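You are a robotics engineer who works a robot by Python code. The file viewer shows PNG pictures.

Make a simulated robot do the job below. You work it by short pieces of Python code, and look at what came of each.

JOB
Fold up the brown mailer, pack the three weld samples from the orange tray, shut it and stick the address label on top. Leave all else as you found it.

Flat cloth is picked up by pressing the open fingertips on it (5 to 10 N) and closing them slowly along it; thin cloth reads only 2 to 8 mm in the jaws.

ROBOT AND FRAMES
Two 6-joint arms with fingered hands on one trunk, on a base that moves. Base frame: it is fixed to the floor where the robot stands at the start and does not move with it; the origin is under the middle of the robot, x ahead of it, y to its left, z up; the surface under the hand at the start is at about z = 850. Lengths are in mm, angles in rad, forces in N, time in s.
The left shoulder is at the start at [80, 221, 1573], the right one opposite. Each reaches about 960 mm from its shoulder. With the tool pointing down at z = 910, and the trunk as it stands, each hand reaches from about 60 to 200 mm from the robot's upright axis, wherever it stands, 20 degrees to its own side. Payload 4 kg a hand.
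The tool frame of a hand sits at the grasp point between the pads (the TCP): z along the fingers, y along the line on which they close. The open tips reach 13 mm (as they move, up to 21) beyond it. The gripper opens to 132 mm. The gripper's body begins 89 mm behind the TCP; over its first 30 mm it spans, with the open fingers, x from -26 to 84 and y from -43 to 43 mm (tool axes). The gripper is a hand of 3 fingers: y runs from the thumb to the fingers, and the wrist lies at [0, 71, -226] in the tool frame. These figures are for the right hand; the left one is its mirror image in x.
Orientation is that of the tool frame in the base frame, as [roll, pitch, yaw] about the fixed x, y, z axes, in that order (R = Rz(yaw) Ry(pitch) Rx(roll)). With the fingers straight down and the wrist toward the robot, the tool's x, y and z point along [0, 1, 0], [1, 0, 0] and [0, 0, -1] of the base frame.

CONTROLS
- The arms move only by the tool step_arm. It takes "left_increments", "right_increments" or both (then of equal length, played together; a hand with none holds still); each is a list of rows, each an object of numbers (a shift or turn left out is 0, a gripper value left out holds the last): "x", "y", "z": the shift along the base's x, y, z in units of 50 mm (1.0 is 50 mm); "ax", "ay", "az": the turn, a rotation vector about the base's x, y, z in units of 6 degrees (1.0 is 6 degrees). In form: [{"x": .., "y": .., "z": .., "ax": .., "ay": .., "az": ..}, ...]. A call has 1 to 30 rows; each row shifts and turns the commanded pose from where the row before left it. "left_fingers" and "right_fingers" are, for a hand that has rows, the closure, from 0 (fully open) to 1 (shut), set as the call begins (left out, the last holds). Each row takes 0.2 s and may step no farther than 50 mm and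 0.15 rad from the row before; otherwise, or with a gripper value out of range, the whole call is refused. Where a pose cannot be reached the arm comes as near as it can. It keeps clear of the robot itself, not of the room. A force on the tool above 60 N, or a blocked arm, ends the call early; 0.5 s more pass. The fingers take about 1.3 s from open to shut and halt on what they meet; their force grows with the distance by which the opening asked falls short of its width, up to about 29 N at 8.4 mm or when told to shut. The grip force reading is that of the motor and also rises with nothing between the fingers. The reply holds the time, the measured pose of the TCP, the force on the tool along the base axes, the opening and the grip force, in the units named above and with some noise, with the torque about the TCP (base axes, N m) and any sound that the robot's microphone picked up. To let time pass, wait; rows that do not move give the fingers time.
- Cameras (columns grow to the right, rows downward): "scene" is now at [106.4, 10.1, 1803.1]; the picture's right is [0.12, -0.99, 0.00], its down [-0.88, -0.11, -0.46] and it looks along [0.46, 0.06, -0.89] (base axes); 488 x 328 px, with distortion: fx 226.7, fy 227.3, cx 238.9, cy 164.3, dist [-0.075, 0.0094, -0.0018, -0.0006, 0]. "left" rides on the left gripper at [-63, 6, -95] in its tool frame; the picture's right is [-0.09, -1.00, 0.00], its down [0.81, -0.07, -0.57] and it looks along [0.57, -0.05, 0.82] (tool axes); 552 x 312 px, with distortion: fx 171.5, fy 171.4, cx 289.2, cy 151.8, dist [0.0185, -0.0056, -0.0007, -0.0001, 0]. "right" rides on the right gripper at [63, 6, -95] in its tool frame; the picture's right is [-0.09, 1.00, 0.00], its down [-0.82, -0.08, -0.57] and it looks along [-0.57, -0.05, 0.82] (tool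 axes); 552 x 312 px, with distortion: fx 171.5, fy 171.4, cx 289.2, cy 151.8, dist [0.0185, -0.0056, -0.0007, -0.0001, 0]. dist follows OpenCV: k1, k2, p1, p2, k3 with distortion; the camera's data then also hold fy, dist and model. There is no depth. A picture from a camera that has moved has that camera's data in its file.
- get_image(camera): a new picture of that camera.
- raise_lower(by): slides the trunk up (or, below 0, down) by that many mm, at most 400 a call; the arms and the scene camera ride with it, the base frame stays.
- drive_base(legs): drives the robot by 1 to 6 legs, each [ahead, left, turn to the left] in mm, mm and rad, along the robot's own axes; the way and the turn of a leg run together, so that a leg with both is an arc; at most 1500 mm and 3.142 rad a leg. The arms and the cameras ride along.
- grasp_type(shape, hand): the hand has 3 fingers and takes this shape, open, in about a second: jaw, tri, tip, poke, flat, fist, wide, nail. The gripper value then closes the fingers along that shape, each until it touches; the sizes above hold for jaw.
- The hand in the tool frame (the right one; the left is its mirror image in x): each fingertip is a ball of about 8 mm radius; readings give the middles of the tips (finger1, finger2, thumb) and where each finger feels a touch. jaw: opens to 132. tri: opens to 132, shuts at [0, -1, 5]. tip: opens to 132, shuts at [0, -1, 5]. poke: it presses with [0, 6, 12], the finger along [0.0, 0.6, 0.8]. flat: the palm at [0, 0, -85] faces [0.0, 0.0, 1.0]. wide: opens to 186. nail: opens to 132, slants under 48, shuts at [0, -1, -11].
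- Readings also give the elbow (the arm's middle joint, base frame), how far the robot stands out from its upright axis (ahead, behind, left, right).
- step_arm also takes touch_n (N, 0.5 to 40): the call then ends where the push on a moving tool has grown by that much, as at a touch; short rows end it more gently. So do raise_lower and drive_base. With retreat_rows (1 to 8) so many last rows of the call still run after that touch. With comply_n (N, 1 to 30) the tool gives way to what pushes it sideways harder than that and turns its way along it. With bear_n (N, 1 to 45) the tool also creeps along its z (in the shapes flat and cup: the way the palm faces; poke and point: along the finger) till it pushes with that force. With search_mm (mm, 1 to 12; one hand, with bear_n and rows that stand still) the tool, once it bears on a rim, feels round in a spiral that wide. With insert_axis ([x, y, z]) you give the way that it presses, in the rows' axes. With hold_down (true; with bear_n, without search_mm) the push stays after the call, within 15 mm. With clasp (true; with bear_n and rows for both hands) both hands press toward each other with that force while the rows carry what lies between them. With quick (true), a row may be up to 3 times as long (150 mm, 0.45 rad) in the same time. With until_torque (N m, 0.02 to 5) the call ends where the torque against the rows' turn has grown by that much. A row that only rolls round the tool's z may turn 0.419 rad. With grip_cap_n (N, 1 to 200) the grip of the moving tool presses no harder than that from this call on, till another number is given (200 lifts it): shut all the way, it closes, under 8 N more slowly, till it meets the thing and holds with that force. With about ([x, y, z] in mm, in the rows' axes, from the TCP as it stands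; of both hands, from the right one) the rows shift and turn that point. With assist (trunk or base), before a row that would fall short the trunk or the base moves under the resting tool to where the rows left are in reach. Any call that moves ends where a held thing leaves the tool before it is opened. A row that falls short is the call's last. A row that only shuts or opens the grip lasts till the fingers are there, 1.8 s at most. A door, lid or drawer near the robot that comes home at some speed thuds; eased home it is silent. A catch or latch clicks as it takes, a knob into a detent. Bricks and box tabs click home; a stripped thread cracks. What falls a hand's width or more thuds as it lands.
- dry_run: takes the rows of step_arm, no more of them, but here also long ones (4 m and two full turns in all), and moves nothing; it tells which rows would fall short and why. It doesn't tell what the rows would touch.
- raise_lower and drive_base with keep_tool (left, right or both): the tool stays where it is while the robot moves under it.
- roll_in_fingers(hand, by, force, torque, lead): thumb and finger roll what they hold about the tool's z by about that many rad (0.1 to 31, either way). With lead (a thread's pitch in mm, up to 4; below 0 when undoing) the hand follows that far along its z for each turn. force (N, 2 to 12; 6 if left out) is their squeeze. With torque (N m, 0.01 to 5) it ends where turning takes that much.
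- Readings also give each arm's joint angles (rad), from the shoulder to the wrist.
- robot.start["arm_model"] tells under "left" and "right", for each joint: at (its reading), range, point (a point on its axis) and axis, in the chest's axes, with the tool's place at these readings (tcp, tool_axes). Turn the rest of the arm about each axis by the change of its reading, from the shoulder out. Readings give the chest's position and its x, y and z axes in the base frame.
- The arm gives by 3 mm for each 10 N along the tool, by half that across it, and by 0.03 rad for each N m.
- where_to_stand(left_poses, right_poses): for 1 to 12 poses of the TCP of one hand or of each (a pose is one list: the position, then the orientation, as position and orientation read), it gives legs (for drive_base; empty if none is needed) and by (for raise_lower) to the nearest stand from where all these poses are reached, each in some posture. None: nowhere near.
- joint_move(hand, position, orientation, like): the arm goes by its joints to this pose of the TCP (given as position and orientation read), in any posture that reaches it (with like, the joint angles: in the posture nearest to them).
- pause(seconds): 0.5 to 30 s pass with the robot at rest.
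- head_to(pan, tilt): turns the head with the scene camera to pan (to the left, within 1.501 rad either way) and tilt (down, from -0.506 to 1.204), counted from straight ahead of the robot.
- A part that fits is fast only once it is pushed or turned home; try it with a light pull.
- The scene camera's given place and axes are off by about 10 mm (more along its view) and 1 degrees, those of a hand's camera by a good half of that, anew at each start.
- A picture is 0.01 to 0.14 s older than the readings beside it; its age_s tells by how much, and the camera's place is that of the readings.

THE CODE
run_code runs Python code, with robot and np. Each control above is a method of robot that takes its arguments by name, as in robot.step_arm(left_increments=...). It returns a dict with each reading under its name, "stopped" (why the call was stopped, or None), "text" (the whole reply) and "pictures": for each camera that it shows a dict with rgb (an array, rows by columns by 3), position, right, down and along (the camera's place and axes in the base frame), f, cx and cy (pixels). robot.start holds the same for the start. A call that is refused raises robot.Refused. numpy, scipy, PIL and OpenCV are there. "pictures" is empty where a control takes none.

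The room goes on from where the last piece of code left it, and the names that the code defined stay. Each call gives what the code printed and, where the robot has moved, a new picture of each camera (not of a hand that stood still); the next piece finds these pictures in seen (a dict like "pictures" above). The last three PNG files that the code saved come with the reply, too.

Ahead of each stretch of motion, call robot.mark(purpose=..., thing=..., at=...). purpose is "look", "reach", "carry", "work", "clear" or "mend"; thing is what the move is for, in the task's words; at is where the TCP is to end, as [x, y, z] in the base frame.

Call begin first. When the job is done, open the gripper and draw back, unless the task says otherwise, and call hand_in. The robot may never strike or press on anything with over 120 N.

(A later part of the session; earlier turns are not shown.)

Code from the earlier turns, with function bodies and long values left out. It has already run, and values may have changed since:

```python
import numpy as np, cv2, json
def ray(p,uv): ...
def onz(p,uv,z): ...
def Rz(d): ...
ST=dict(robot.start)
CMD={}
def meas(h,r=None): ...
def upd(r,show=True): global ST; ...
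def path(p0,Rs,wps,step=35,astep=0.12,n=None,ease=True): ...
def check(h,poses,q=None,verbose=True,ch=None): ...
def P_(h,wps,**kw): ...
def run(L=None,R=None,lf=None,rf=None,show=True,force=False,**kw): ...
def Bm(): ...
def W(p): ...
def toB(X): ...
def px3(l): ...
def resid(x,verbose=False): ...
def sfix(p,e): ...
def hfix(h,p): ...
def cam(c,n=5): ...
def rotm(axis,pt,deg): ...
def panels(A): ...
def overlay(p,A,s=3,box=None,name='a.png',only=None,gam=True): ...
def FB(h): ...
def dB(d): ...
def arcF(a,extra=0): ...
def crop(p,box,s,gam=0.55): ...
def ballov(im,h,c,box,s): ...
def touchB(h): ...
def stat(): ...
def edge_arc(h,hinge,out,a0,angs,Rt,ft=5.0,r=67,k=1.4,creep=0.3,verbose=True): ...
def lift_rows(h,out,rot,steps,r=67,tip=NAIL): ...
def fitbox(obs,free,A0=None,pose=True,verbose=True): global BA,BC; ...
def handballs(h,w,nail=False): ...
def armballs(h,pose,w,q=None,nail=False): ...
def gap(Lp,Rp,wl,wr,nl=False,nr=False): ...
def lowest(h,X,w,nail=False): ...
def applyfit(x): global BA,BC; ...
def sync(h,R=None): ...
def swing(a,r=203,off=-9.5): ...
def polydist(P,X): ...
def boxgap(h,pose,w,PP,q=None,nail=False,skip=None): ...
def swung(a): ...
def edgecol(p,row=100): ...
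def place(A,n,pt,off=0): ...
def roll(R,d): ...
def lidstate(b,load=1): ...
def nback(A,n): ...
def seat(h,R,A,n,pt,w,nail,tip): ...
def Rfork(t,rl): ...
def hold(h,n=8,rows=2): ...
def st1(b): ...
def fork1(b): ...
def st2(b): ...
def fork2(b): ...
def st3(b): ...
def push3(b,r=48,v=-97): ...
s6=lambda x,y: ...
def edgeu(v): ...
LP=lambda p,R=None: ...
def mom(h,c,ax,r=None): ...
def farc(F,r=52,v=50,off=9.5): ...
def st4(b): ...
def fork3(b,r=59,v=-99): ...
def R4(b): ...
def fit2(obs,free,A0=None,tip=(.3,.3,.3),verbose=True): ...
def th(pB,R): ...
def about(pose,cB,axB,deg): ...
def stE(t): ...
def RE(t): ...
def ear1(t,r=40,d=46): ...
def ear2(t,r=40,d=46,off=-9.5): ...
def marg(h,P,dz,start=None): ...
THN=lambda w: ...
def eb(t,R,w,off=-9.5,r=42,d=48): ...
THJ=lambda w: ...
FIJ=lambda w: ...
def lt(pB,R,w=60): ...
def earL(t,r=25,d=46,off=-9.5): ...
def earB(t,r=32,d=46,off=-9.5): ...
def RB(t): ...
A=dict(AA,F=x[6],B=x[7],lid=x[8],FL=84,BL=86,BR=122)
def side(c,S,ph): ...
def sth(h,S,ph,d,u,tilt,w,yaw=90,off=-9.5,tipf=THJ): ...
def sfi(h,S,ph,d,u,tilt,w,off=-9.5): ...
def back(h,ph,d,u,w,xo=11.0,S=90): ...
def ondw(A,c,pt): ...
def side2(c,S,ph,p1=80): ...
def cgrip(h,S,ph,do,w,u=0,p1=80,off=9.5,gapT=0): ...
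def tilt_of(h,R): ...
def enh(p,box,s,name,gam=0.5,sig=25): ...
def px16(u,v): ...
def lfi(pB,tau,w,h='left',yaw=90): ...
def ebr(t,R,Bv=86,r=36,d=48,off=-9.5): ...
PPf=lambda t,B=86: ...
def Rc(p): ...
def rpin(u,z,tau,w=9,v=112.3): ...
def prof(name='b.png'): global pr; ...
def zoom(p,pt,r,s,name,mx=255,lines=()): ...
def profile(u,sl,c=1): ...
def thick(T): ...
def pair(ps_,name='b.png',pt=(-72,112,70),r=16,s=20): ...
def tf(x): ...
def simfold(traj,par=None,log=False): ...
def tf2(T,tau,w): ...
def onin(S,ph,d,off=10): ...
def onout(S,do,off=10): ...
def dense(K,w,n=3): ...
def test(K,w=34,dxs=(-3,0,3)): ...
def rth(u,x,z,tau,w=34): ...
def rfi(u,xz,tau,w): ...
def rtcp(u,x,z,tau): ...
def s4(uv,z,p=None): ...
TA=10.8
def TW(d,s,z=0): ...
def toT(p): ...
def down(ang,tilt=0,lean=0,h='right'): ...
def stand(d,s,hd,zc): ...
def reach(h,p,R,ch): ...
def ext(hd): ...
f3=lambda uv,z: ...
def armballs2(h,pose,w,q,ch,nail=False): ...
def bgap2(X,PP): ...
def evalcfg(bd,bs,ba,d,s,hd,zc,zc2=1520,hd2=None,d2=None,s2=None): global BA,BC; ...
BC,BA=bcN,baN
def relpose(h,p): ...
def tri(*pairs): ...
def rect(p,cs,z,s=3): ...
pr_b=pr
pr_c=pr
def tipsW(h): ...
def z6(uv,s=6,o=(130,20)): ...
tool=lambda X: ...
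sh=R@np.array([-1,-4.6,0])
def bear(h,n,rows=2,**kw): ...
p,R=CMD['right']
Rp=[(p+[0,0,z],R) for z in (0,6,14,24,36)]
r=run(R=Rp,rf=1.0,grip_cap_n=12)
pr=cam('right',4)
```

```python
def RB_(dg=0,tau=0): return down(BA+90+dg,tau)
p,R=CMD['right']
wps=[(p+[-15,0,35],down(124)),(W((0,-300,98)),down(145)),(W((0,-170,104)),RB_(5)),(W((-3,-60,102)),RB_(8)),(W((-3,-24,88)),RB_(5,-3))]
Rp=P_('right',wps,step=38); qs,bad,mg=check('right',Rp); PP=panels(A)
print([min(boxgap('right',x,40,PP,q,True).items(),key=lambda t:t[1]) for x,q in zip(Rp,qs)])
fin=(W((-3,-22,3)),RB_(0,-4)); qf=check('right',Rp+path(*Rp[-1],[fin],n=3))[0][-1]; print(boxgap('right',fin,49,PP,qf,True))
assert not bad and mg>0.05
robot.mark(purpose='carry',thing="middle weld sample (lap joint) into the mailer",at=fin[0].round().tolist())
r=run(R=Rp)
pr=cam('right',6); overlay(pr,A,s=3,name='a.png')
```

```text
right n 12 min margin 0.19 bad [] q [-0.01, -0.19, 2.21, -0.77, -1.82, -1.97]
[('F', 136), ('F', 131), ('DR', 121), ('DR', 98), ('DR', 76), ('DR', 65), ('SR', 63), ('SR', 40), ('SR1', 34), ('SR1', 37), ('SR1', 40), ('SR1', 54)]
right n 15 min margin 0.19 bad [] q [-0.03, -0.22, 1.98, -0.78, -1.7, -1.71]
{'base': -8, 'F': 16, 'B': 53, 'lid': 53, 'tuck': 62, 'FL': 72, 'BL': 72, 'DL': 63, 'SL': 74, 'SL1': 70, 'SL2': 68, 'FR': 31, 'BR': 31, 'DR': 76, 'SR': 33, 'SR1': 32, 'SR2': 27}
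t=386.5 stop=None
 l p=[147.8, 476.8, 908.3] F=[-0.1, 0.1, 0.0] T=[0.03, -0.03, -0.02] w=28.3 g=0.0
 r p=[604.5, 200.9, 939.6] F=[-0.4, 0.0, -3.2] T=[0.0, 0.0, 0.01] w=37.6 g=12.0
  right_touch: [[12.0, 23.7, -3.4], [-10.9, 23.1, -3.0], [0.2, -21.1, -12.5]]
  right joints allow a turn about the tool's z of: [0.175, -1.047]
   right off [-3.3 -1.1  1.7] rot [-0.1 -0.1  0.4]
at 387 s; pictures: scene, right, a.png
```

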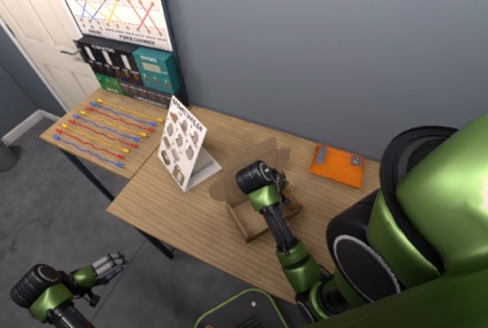

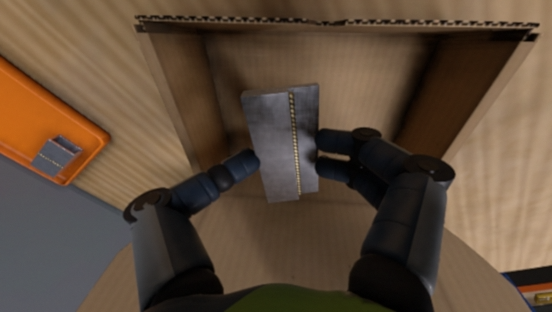

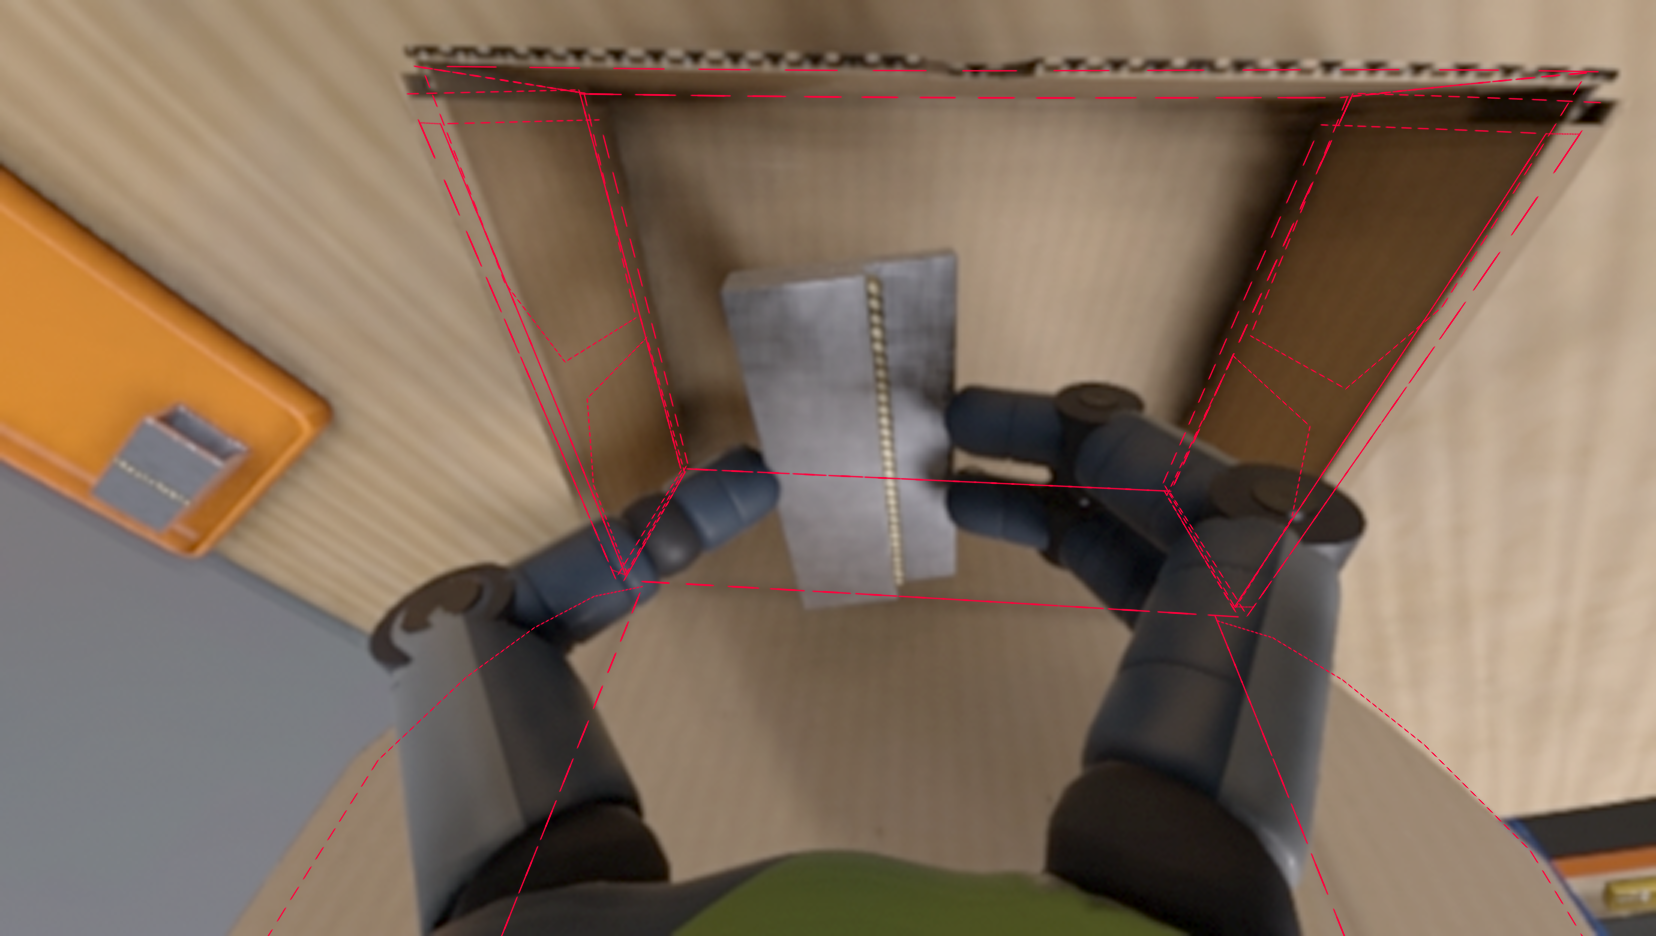

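```python
pT,RT=meas('right')
def ontool(p,uv,x):
    d=ray(p,px3(uv))[0]@RT; o=(np.array(p['position'])-pT)@RT; return o+d*(x-o[0])/d[0]
print('finger hub',ontool(pr,(1292,497),22).round(0),'outer',ontool(pr,(1365,525),22).round(0),'small hub',ontool(pr,(1098,400),21).round(0),ontool(pr,(1143,405),21).round(0))
print('thumb hub',ontool(pr,(440,612),11).round(0),'outer',ontool(pr,(372,650),11).round(0))
obs=[(pr,'F',(-141,-112.5),(407,52)),(pr,'F',(-141,112.5),(1615,75)),(pr,'SR1',(-70,-183.5),(415,98)),(pr,'SL1',(-70,183.5),(1597,122)),(pr,'B',(74,-107.5),(690,467)),(pr,'DR',(205,-163),(352,765)),(pr,'DL',(205,163),(1545,850))]
x=fit2(obs,['F','lid'],dict(A),tip=(1,1,1))
```

```text
finger hub [ 22.  63. -51.] outer [ 22.  68. -57.] small hub [ 21.  48. -21.] [ 21.  55. -24.]
thumb hub [ 11. -62. -54.] outer [ 11. -67. -61.]
shift [-2.8  0.8 -0.7] pitch,roll,lift [ 0.3 -0.6  1.7] {'F': 86.2, 'lid': -9.8} res [ 0.3 -0.4 -0.5 -0.  -0.6 -0.4 -0.3  0.5  0.6 -0.7  0.9  0.1  0.6  0.2]
at 387 s; pictures: none, as the robot has not moved
```

```python
applyfit([-2.2,0.3,-0.7]); A.update(F=86.2,lid=-9.8)
fin=(W((-2,-25,1.5)),RB_(0,-2))
Rp=P_('right',[(W((-2,-25,55)),RB_(0,-2)),(W((-2,-25,20)),RB_(0,-2))],n=3); Rp+=path(*Rp[-1],[(W((-2,-25,7)),fin[1])],n=1)+[fin]
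robot.mark(purpose='carry',thing="middle weld sample (lap joint) into the mailer",at=fin[0].round().tolist())
r=run(R=Rp); stat()
pr=cam('right',4); overlay(pr,A,s=3,name='a.png')
```

```text
t=388.0 stop=None
 l p=[145.9, 475.5, 907.5] F=[-0.5, -0.8, -0.2] T=[-0.01, -0.02, 0.0] w=28.3 g=0.0
 r p=[607.9, 201.1, 853.7] F=[-2.5, -0.2, 5.0] T=[0.09, 0.19, 0.0] w=38.3 g=12.2
  right_touch: [[11.8, 22.3, -4.1], [-12.3, 21.9, -3.8], [0.1, -22.1, -12.2]]
  right joints allow a turn about the tool's z of: [0.524, -1.047]
   right off [0.1 0.8 2.3] rot [0.  0.1 0.4]
left tips [[47.6, 489.1, 71.4], [70.7, 496.7, 70.4], [50.0, 520.1, 37.1]] F_B [-0.9  0.1 -0.2] touch None
right tips [[-13.2, 1.4, 15.2], [10.4, 1.8, 14.8], [-0.9, -52.8, 16.9]] F_B [-1.2  2.2  5. ] touch [[-13.2, -2.4, 7.2], [10.9, -2.6, 6.9], [-1.2, -46.4, 16.7]]
at 388 s; pictures: scene, right, a.png
```

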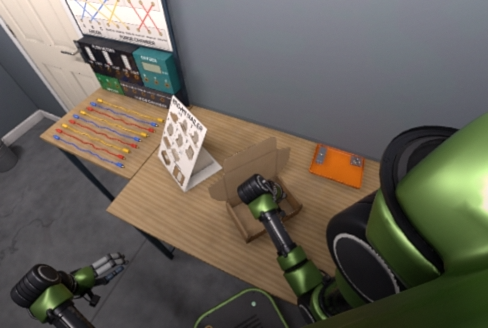

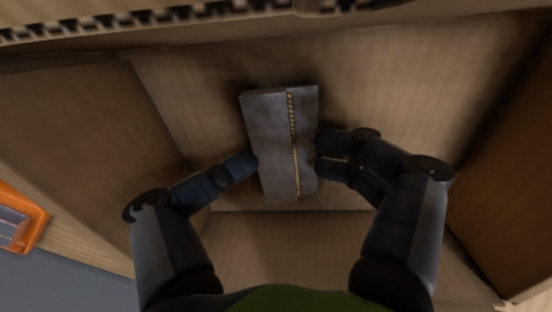

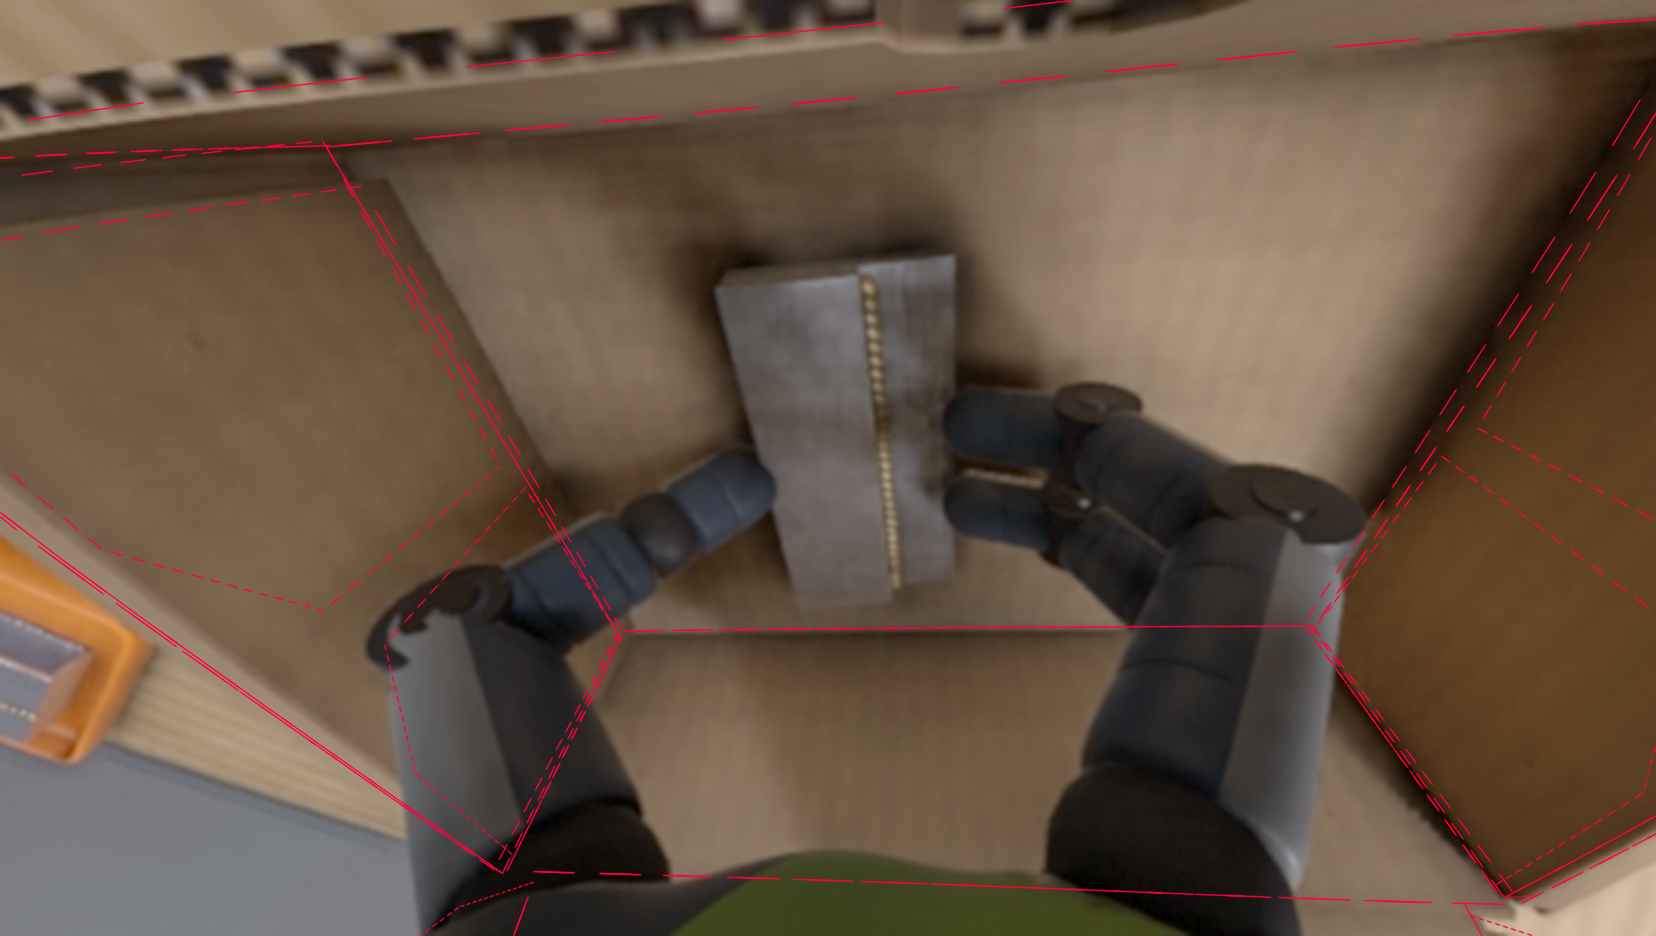

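```python
print([toT(onz(pr_c,z6(c),865).ravel()).round(0) for c in ((1170,1108),(1350,1145),(1687,712))], [toT(onz(pr_b,px3(c),865).ravel()).round(0) for c in ((1075,303),(1174,328),(968,517))])
ct=TW(616,103,0); hov=(ct+Rz(TA)@[-8,-8,915],down(101.5))
p,R=CMD['right']
wps=[(p+[0,0,2],R),(W((-2,-27,60)),RB_(0,-1)),(W((-2,-45,96)),RB_(6)),(W((0,-170,102)),RB_(0)),(W((35,-300,90)),down(128)),hov]
Rp=[CMD['right']]+P_('right',wps,step=42); qs,bad,mg=check('right',Rp); PP=panels(A)
print([min(((k,v) for k,v in boxgap('right',x,47.9,PP,q,True).items() if k!='base'),key=lambda t:t[1]) for x,q in zip(Rp,qs)])
assert not bad and mg>0.05
robot.mark(purpose='clear',thing="middle weld sample (lap joint)",at=W((-2,-45,96)).round().tolist())
k=4
r=run(R=Rp[:k],rf=1-50/132,grip_cap_n=200)
robot.mark(purpose='reach',thing="tube weld sample",at=hov[0].round().tolist())
pr_box=cam('right',4)
r=run(R=Rp[k:]); r=upd(robot.grasp_type(shape='jaw',hand='right'),False)
pr=cam('right',8); pr_d=pr; overlay(pr,None,s=3,name='a.png'); overlay(pr_box,A,s=3,name='b.png')
```

```text
[array([660.,  88., 865.]), array([661., 122., 865.]), array([568., 122., 865.])] [array([569.,  86., 865.]), array([569., 119., 865.]), array([658.,  86., 865.])]
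right n 15 min margin 0.21 bad [] q [0.7, 0.63, 1.05, -0.7, -1.79, -1.49]
[('SR2', 3), ('SR1', 14), ('SR1', 34), ('SR1', 32), ('SR', 38), ('SR1', 31), ('SR', 44), ('DR', 45), ('DR', 35), ('DR', 49), ('DR', 71), ('DR', 86), ('DR', 99), ('DR', 104), ('DR', 110)]
t=391.3 stop=None
 l p=[147.8, 476.6, 908.9] F=[0.3, 0.9, 0.2] T=[0.0, 0.0, 0.02] w=28.3 g=0.0
 r p=[639.1, 181.7, 945.9] F=[-0.7, -0.3, 0.8] T=[0.03, 0.02, -0.02] w=49.8 g=0.0
  right joints allow a turn about the tool's z of: [0.349, -0.873]
   right off [-4.8 -2.4 -0.9] rot [-0.   0.2  0. ]
t=394.2 stop=None
 l p=[148.1, 476.4, 908.3] F=[0.4, 0.1, 0.9] T=[0.02, 0.0, 0.0] w=28.3 g=0.1
 r p=[962.1, 131.0, 913.3] F=[-0.1, -0.2, 0.2] T=[-0.02, -0.03, 0.02] w=49.8 g=0.1
  right joints allow a turn about the tool's z of: [0.524, -1.396]
   right off [ 1.7  0.8 -1.7] rot [-0.2 -0.  -0.1]
at 395 s; pictures: scene, right, a.png, b.png
```

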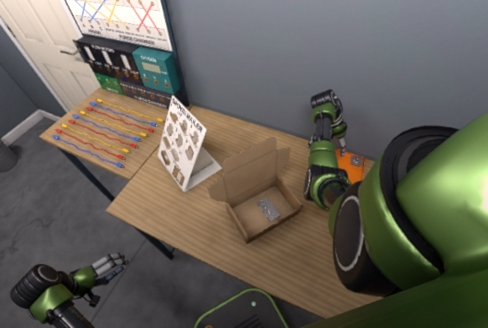

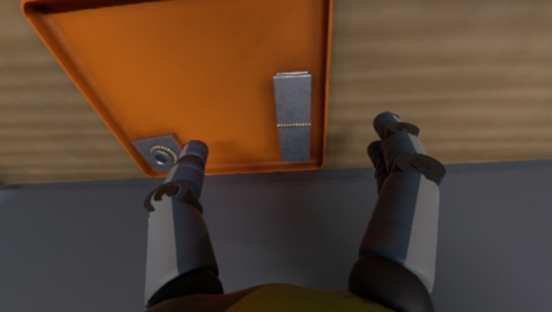

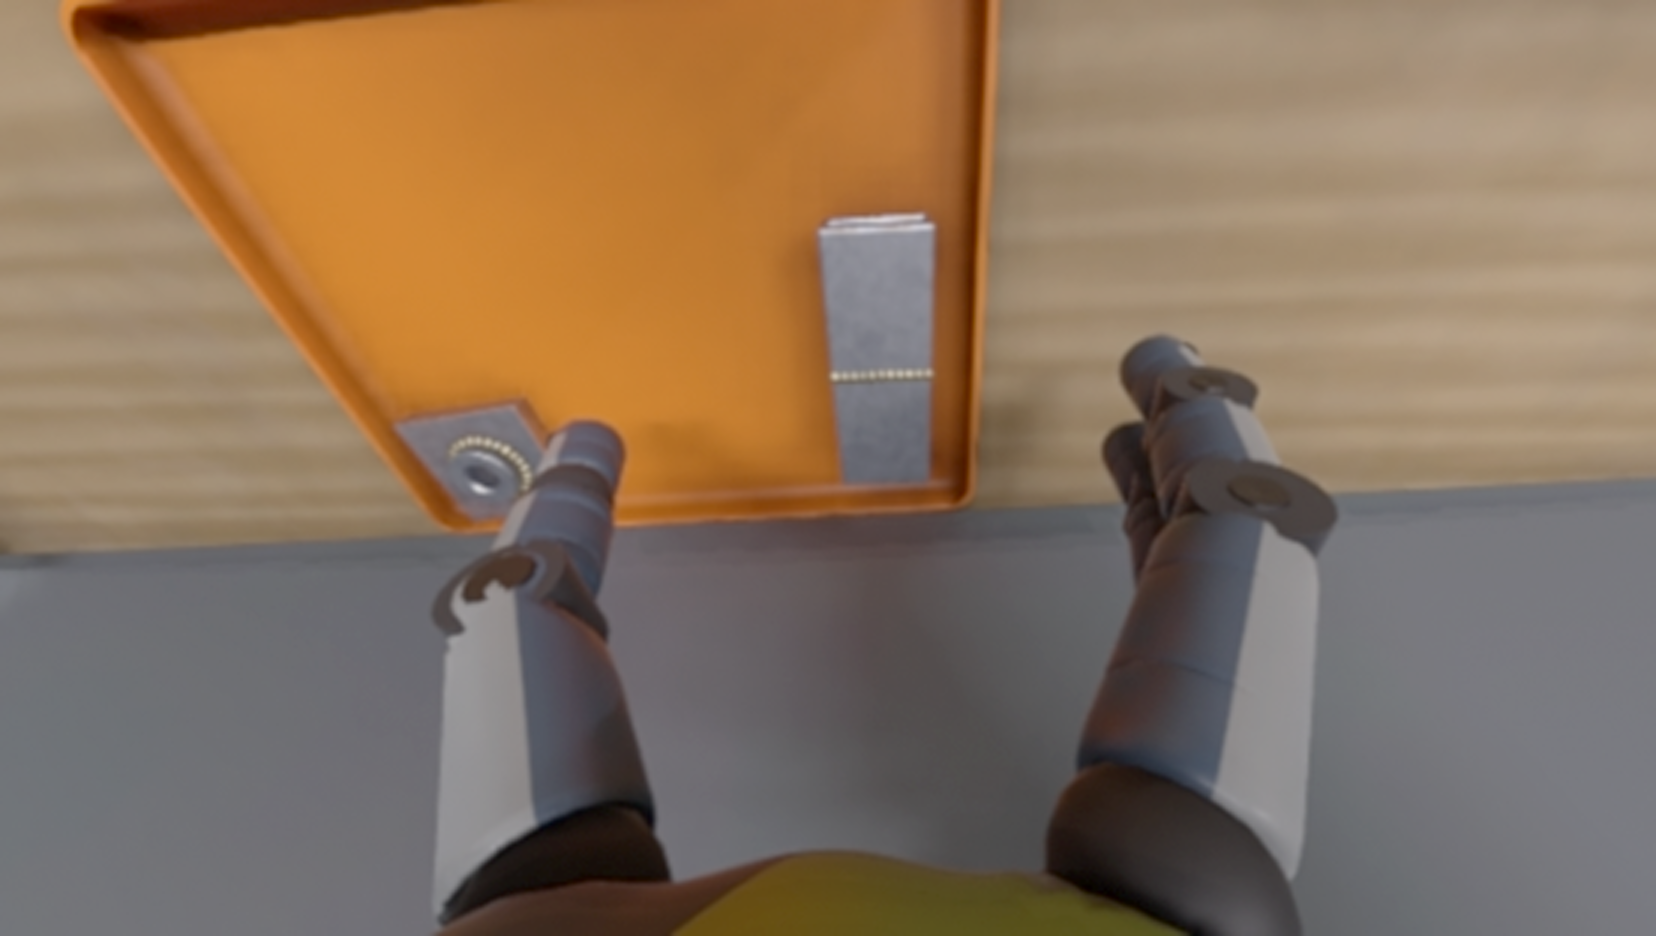

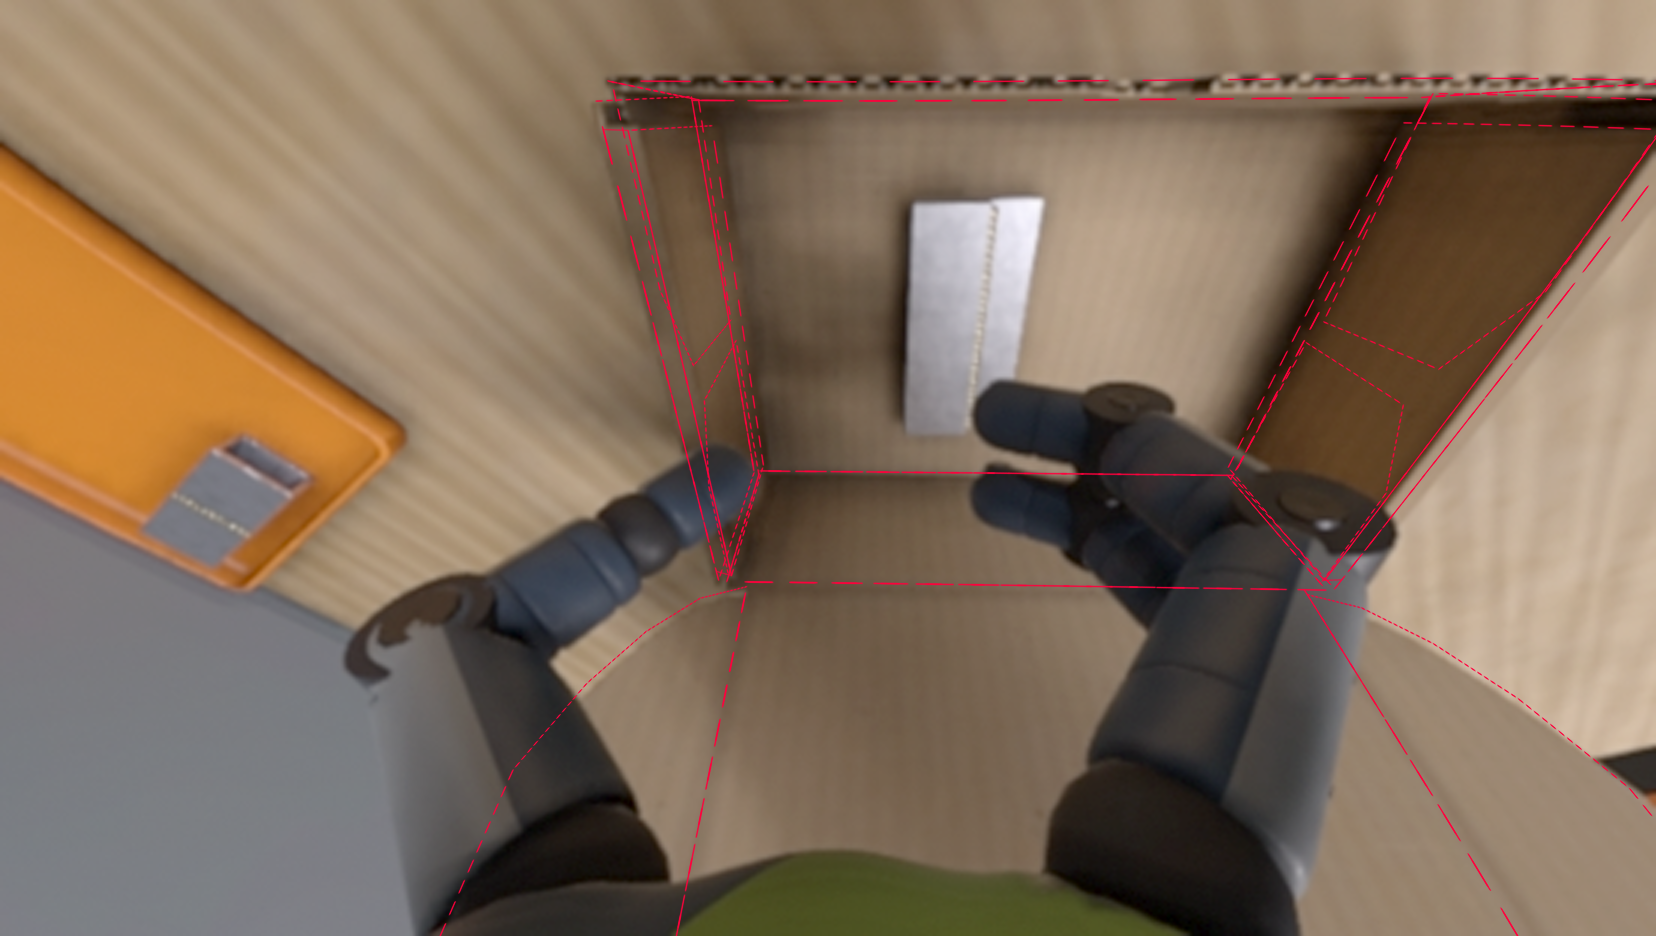

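```python
pT,RT=meas('right')
for nm,a,b in (('nl',(820,232),(213,452)),('nr',(935,224),(290,494)),('fl',(845,483),(143,528)),('fr',(930,481),(212,566)),('nl bottom',(830,219),(238,437)),('rim fr',(968,503),(238,588))):
    X,e=tri((pr_d,px3(a)),(pr_box,px3(b))); print(nm,toT(X).round(1),e,tool(X).round(1))
for z in (865,868,871): print(z,[tool(onz(pr_d,px3(c),z).ravel())[:2].round(1).tolist() for c in ((820,232),(935,224),(845,483),(930,481))])
print('rim top inner/outer',[tool(onz(pr_d,px3(c),864).ravel())[:2].round(1).tolist() for c in ((980,250),(992,250),(972,400),(982,400))],'floor edge',[tool(onz(pr_d,px3(c),854).ravel())[:2].round(1).tolist() for c in ((968,250),(960,400))])
print(ST['right_fingertips'],[tool(onz(pr_d,px3(c),pT[2]-5).ravel())[:2].round(1).tolist() for c in ((1120,375),(626,455))])
overlay(pr_d,None,s=9,box=(240,55,360,180),name='a.png')
```

```text
nl [569.9  87.6 867.4] [0.5, 0.5] [39.7 -7.4 46.1]
nr [570.2 118.5 866.5] [0.4, 0.4] [39.  23.5 46.9]
fl [661.1  84.4 864.2] [0.1, 0.1] [-51.5 -11.8  49.4]
fr [660.1 116.3 866.5] [0.6, 0.6] [-50.9  20.1  47.1]
nl bottom [568.7  88.6 856.7] [0.6, 0.6] [40.9 -6.4 56.8]
rim fr [673.5 131.1 864.6] [0.7, 0.7] [-64.4  34.8  49. ]
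865 [[39.3, -8.2], [38.6, 23.9], [-50.8, -11.6], [-52.3, 20.8]]
868 [[39.9, -7.8], [39.3, 23.7], [-48.5, -11.2], [-49.9, 20.6]]
871 [[40.5, -7.4], [39.9, 23.4], [-46.1, -10.8], [-47.5, 20.4]]
rim top inner/outer [[30.4, 36.7], [30.1, 40.1], [-18.7, 35.9], [-18.9, 39.3]] floor edge [[28.1, 34.8], [-24.1, 33.1]]
[[12.2, 71.4, 6.0], [-11.5, 70.3, 6.5], [0.1, -72.8, 5.3]] [[11.0, 63.0], [-2.7, -62.4]]
at 395 s; pictures: a.png
```

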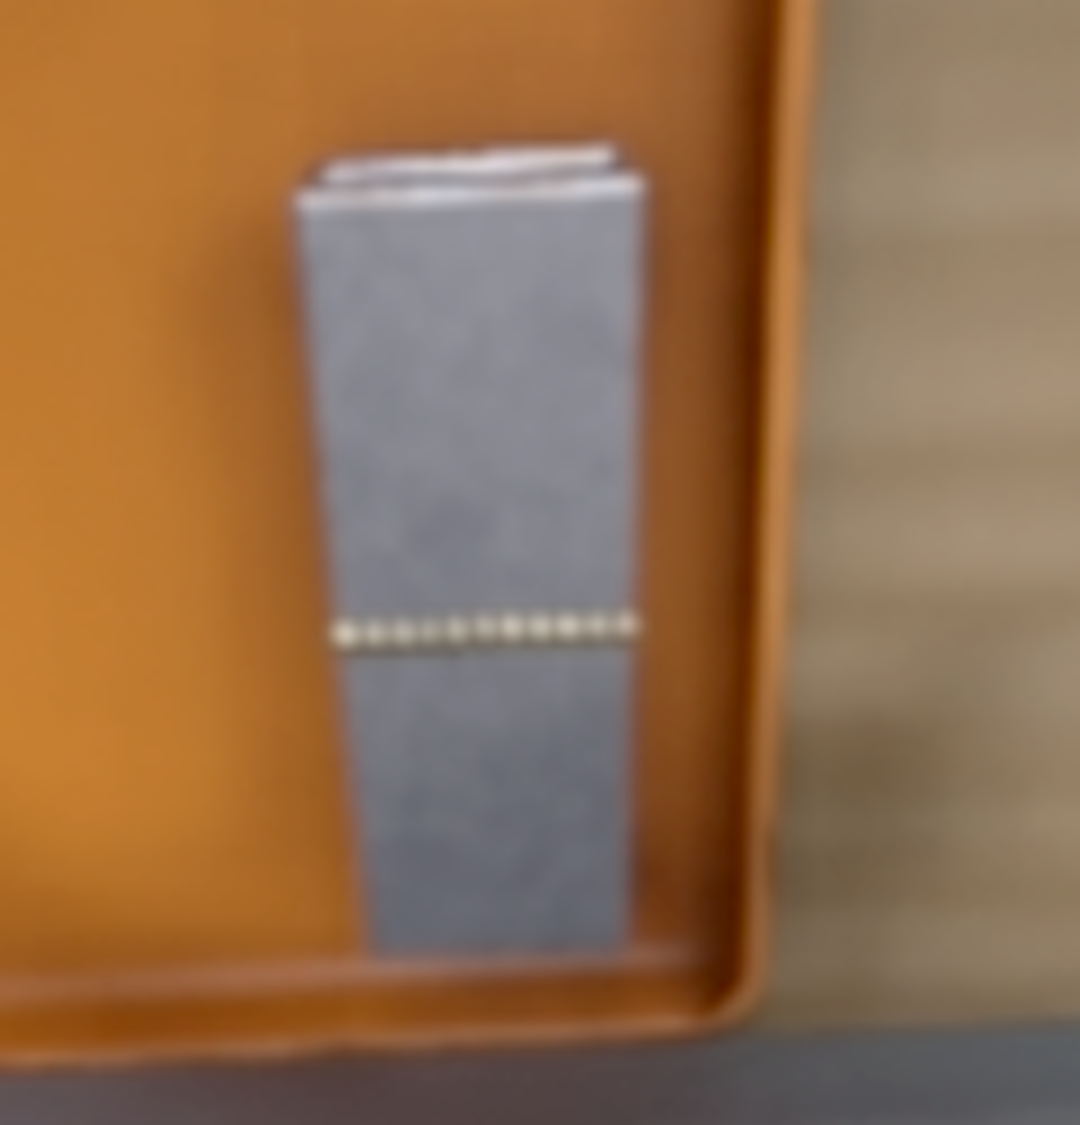

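```python
Rt_=down(99.6); off=meas('right')[0]-CMD['right'][0]
def at(x,y,z): q=pT+RT@np.array([x,y,0]); q[2]=z; return (q-np.r_[off[:2]*0.5,0],Rt_)
Rp=P_('right',[at(-5.5,0,892)],n=4)+[at(-5.5,0,882),at(-5.5,-0.5,877),at(-5.5,-4.5,873),at(-5.5,-9,869)]
_,bad,_=check('right',Rp); assert not bad
robot.mark(purpose='reach',thing="tube weld sample",at=Rp[-1][0].round().tolist())
r=run(R=Rp,rf=1-40/132,grip_cap_n=200); print(tipsW('right').round(1))
pr=cam('right',4); overlay(pr,None,s=6,box=(130,20,420,250),name='a.png')
```

```text
right n 8 min margin 0.22 bad [] q [0.72, 0.66, 0.88, -0.69, -1.68, -1.38]
t=397.4 stop=None
 l p=[147.7, 476.5, 908.3] F=[-0.3, 0.1, 0.8] T=[-0.01, -0.02, 0.02] w=28.3 g=0.1
 r p=[968.9, 122.6, 869.0] F=[0.3, 0.9, 2.9] T=[-0.07, 0.01, 0.0] w=39.2 g=0.0
  right_touch: [None, None, [1.5, -31.9, 15.5]]
  right joints allow a turn about the tool's z of: [0.698, -1.571]
   right off [ 0.6 -0.4  0. ] rot [-0.  -0.1  0.1]
[[952.4 149.  863.4]
 [976.4 152.  863.2]
 [973.2  93.1 864.2]]
at 397 s; pictures: scene, right, a.png
```

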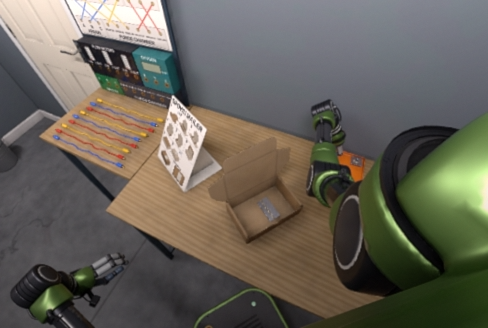

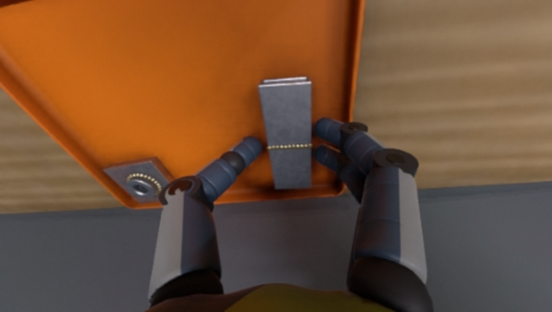

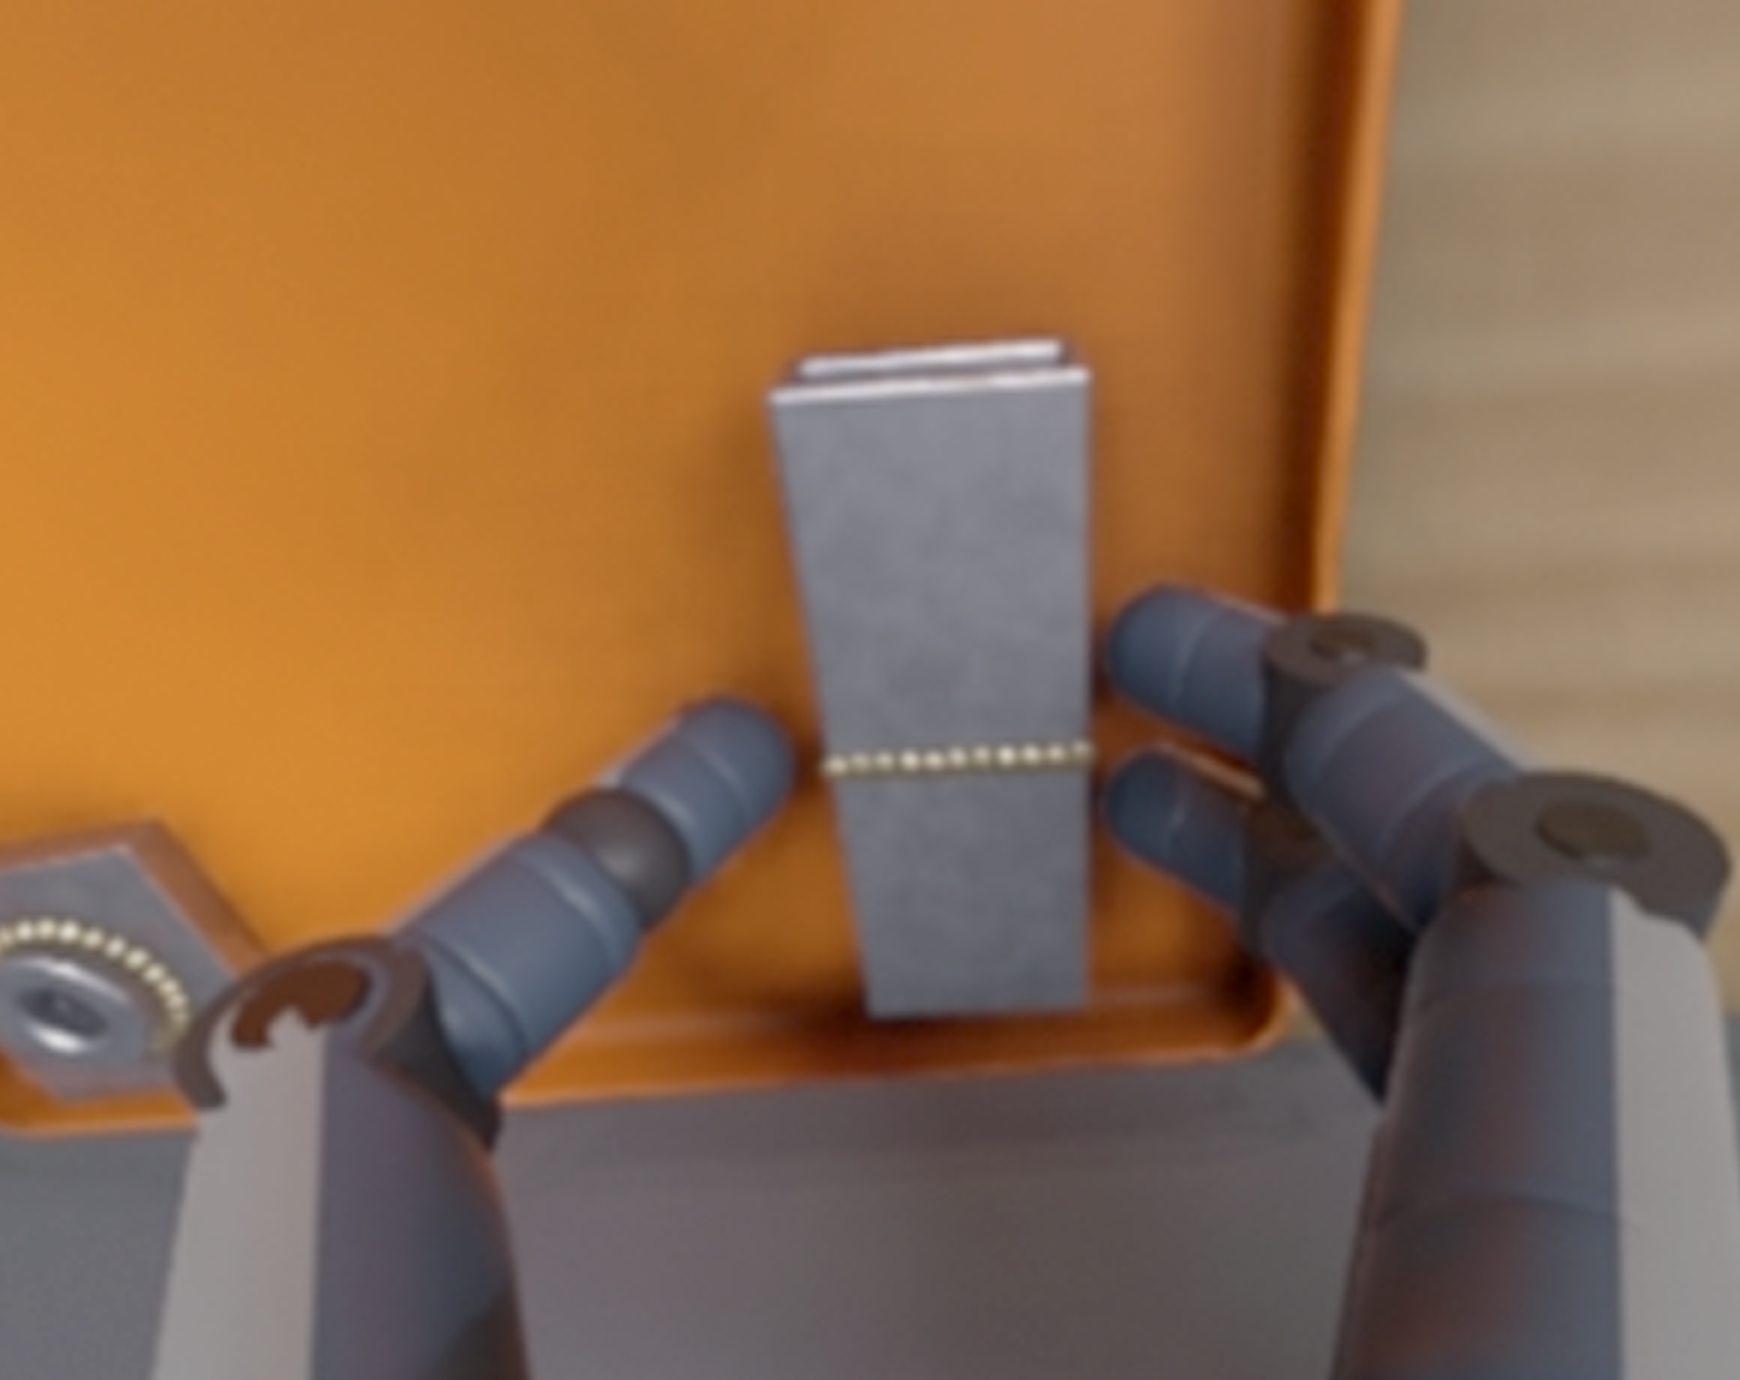

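```python
print('lap in box',[toB(onz(pr_box,px3(c),849.9+z).ravel())[:2].round(1).tolist() for c,z in (((913,203),15),((906,434),15),((1043,198),9),((1020,372),9))])
p,R=CMD['right']
robot.mark(purpose='carry',thing="tube weld sample into the mailer",at=W((-2,22,19)).round().tolist())
r=run(R=[(p,R)]*2,rf=1.0,grip_cap_n=10); print(tipsW('right').round(1))
if ST['right_gripper_width']>25:
    r=run(R=[(p+[0,0,z],R) for z in (7,17,32)])
pr=cam('right',4); overlay(pr,None,s=6,box=(130,20,420,250),name='a.png')
```

```text
lap in box [[-47.0, -44.3], [42.9, -42.8], [-47.4, -0.7], [16.3, 2.7]]
t=398.5 stop=None
 l p=[148.0, 476.6, 908.2] F=[-0.1, 1.2, 0.7] T=[0.02, 0.0, 0.02] w=28.3 g=0.0
 r p=[969.0, 122.7, 868.5] F=[0.0, -0.3, 2.1] T=[0.03, 0.01, -0.04] w=28.0 g=10.0
  left_mean force: [0.17, -0.08, -0.27]
  right_mean force: [-0.17, 0.51, 2.98]
  right_touch: [[12.9, 16.8, 6.7], [-10.9, 16.6, 7.9], [-0.2, -15.7, 4.6]]
  right joints allow a turn about the tool's z of: [0.698, -1.571]
   right off [ 0.7 -0.3 -0.5] rot [-0.  -0.1  0.1]
[[953.5 142.  863.2]
 [976.8 145.3 863.7]
 [972.6 100.2 864.9]]
t=400.3 stop=None
 l p=[148.3, 476.5, 908.3] F=[-0.1, 0.1, 0.0] T=[0.01, 0.01, 0.01] w=28.3 g=0.0
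 r p=[968.3, 121.7, 900.4] F=[-0.9, 0.3, -0.5] T=[0.0, 0.03, -0.03] w=28.2 g=9.8
  right_touch: [[12.2, 15.9, 5.6], [-11.2, 14.8, 4.6], [-0.1, -17.6, 4.2]]
  right joints allow a turn about the tool's z of: [0.698, -1.396]
   right off [ 0.  -1.3 -0.6] rot [-0.  -0.1  0.1]
at 400 s; pictures: scene, right, a.png
```

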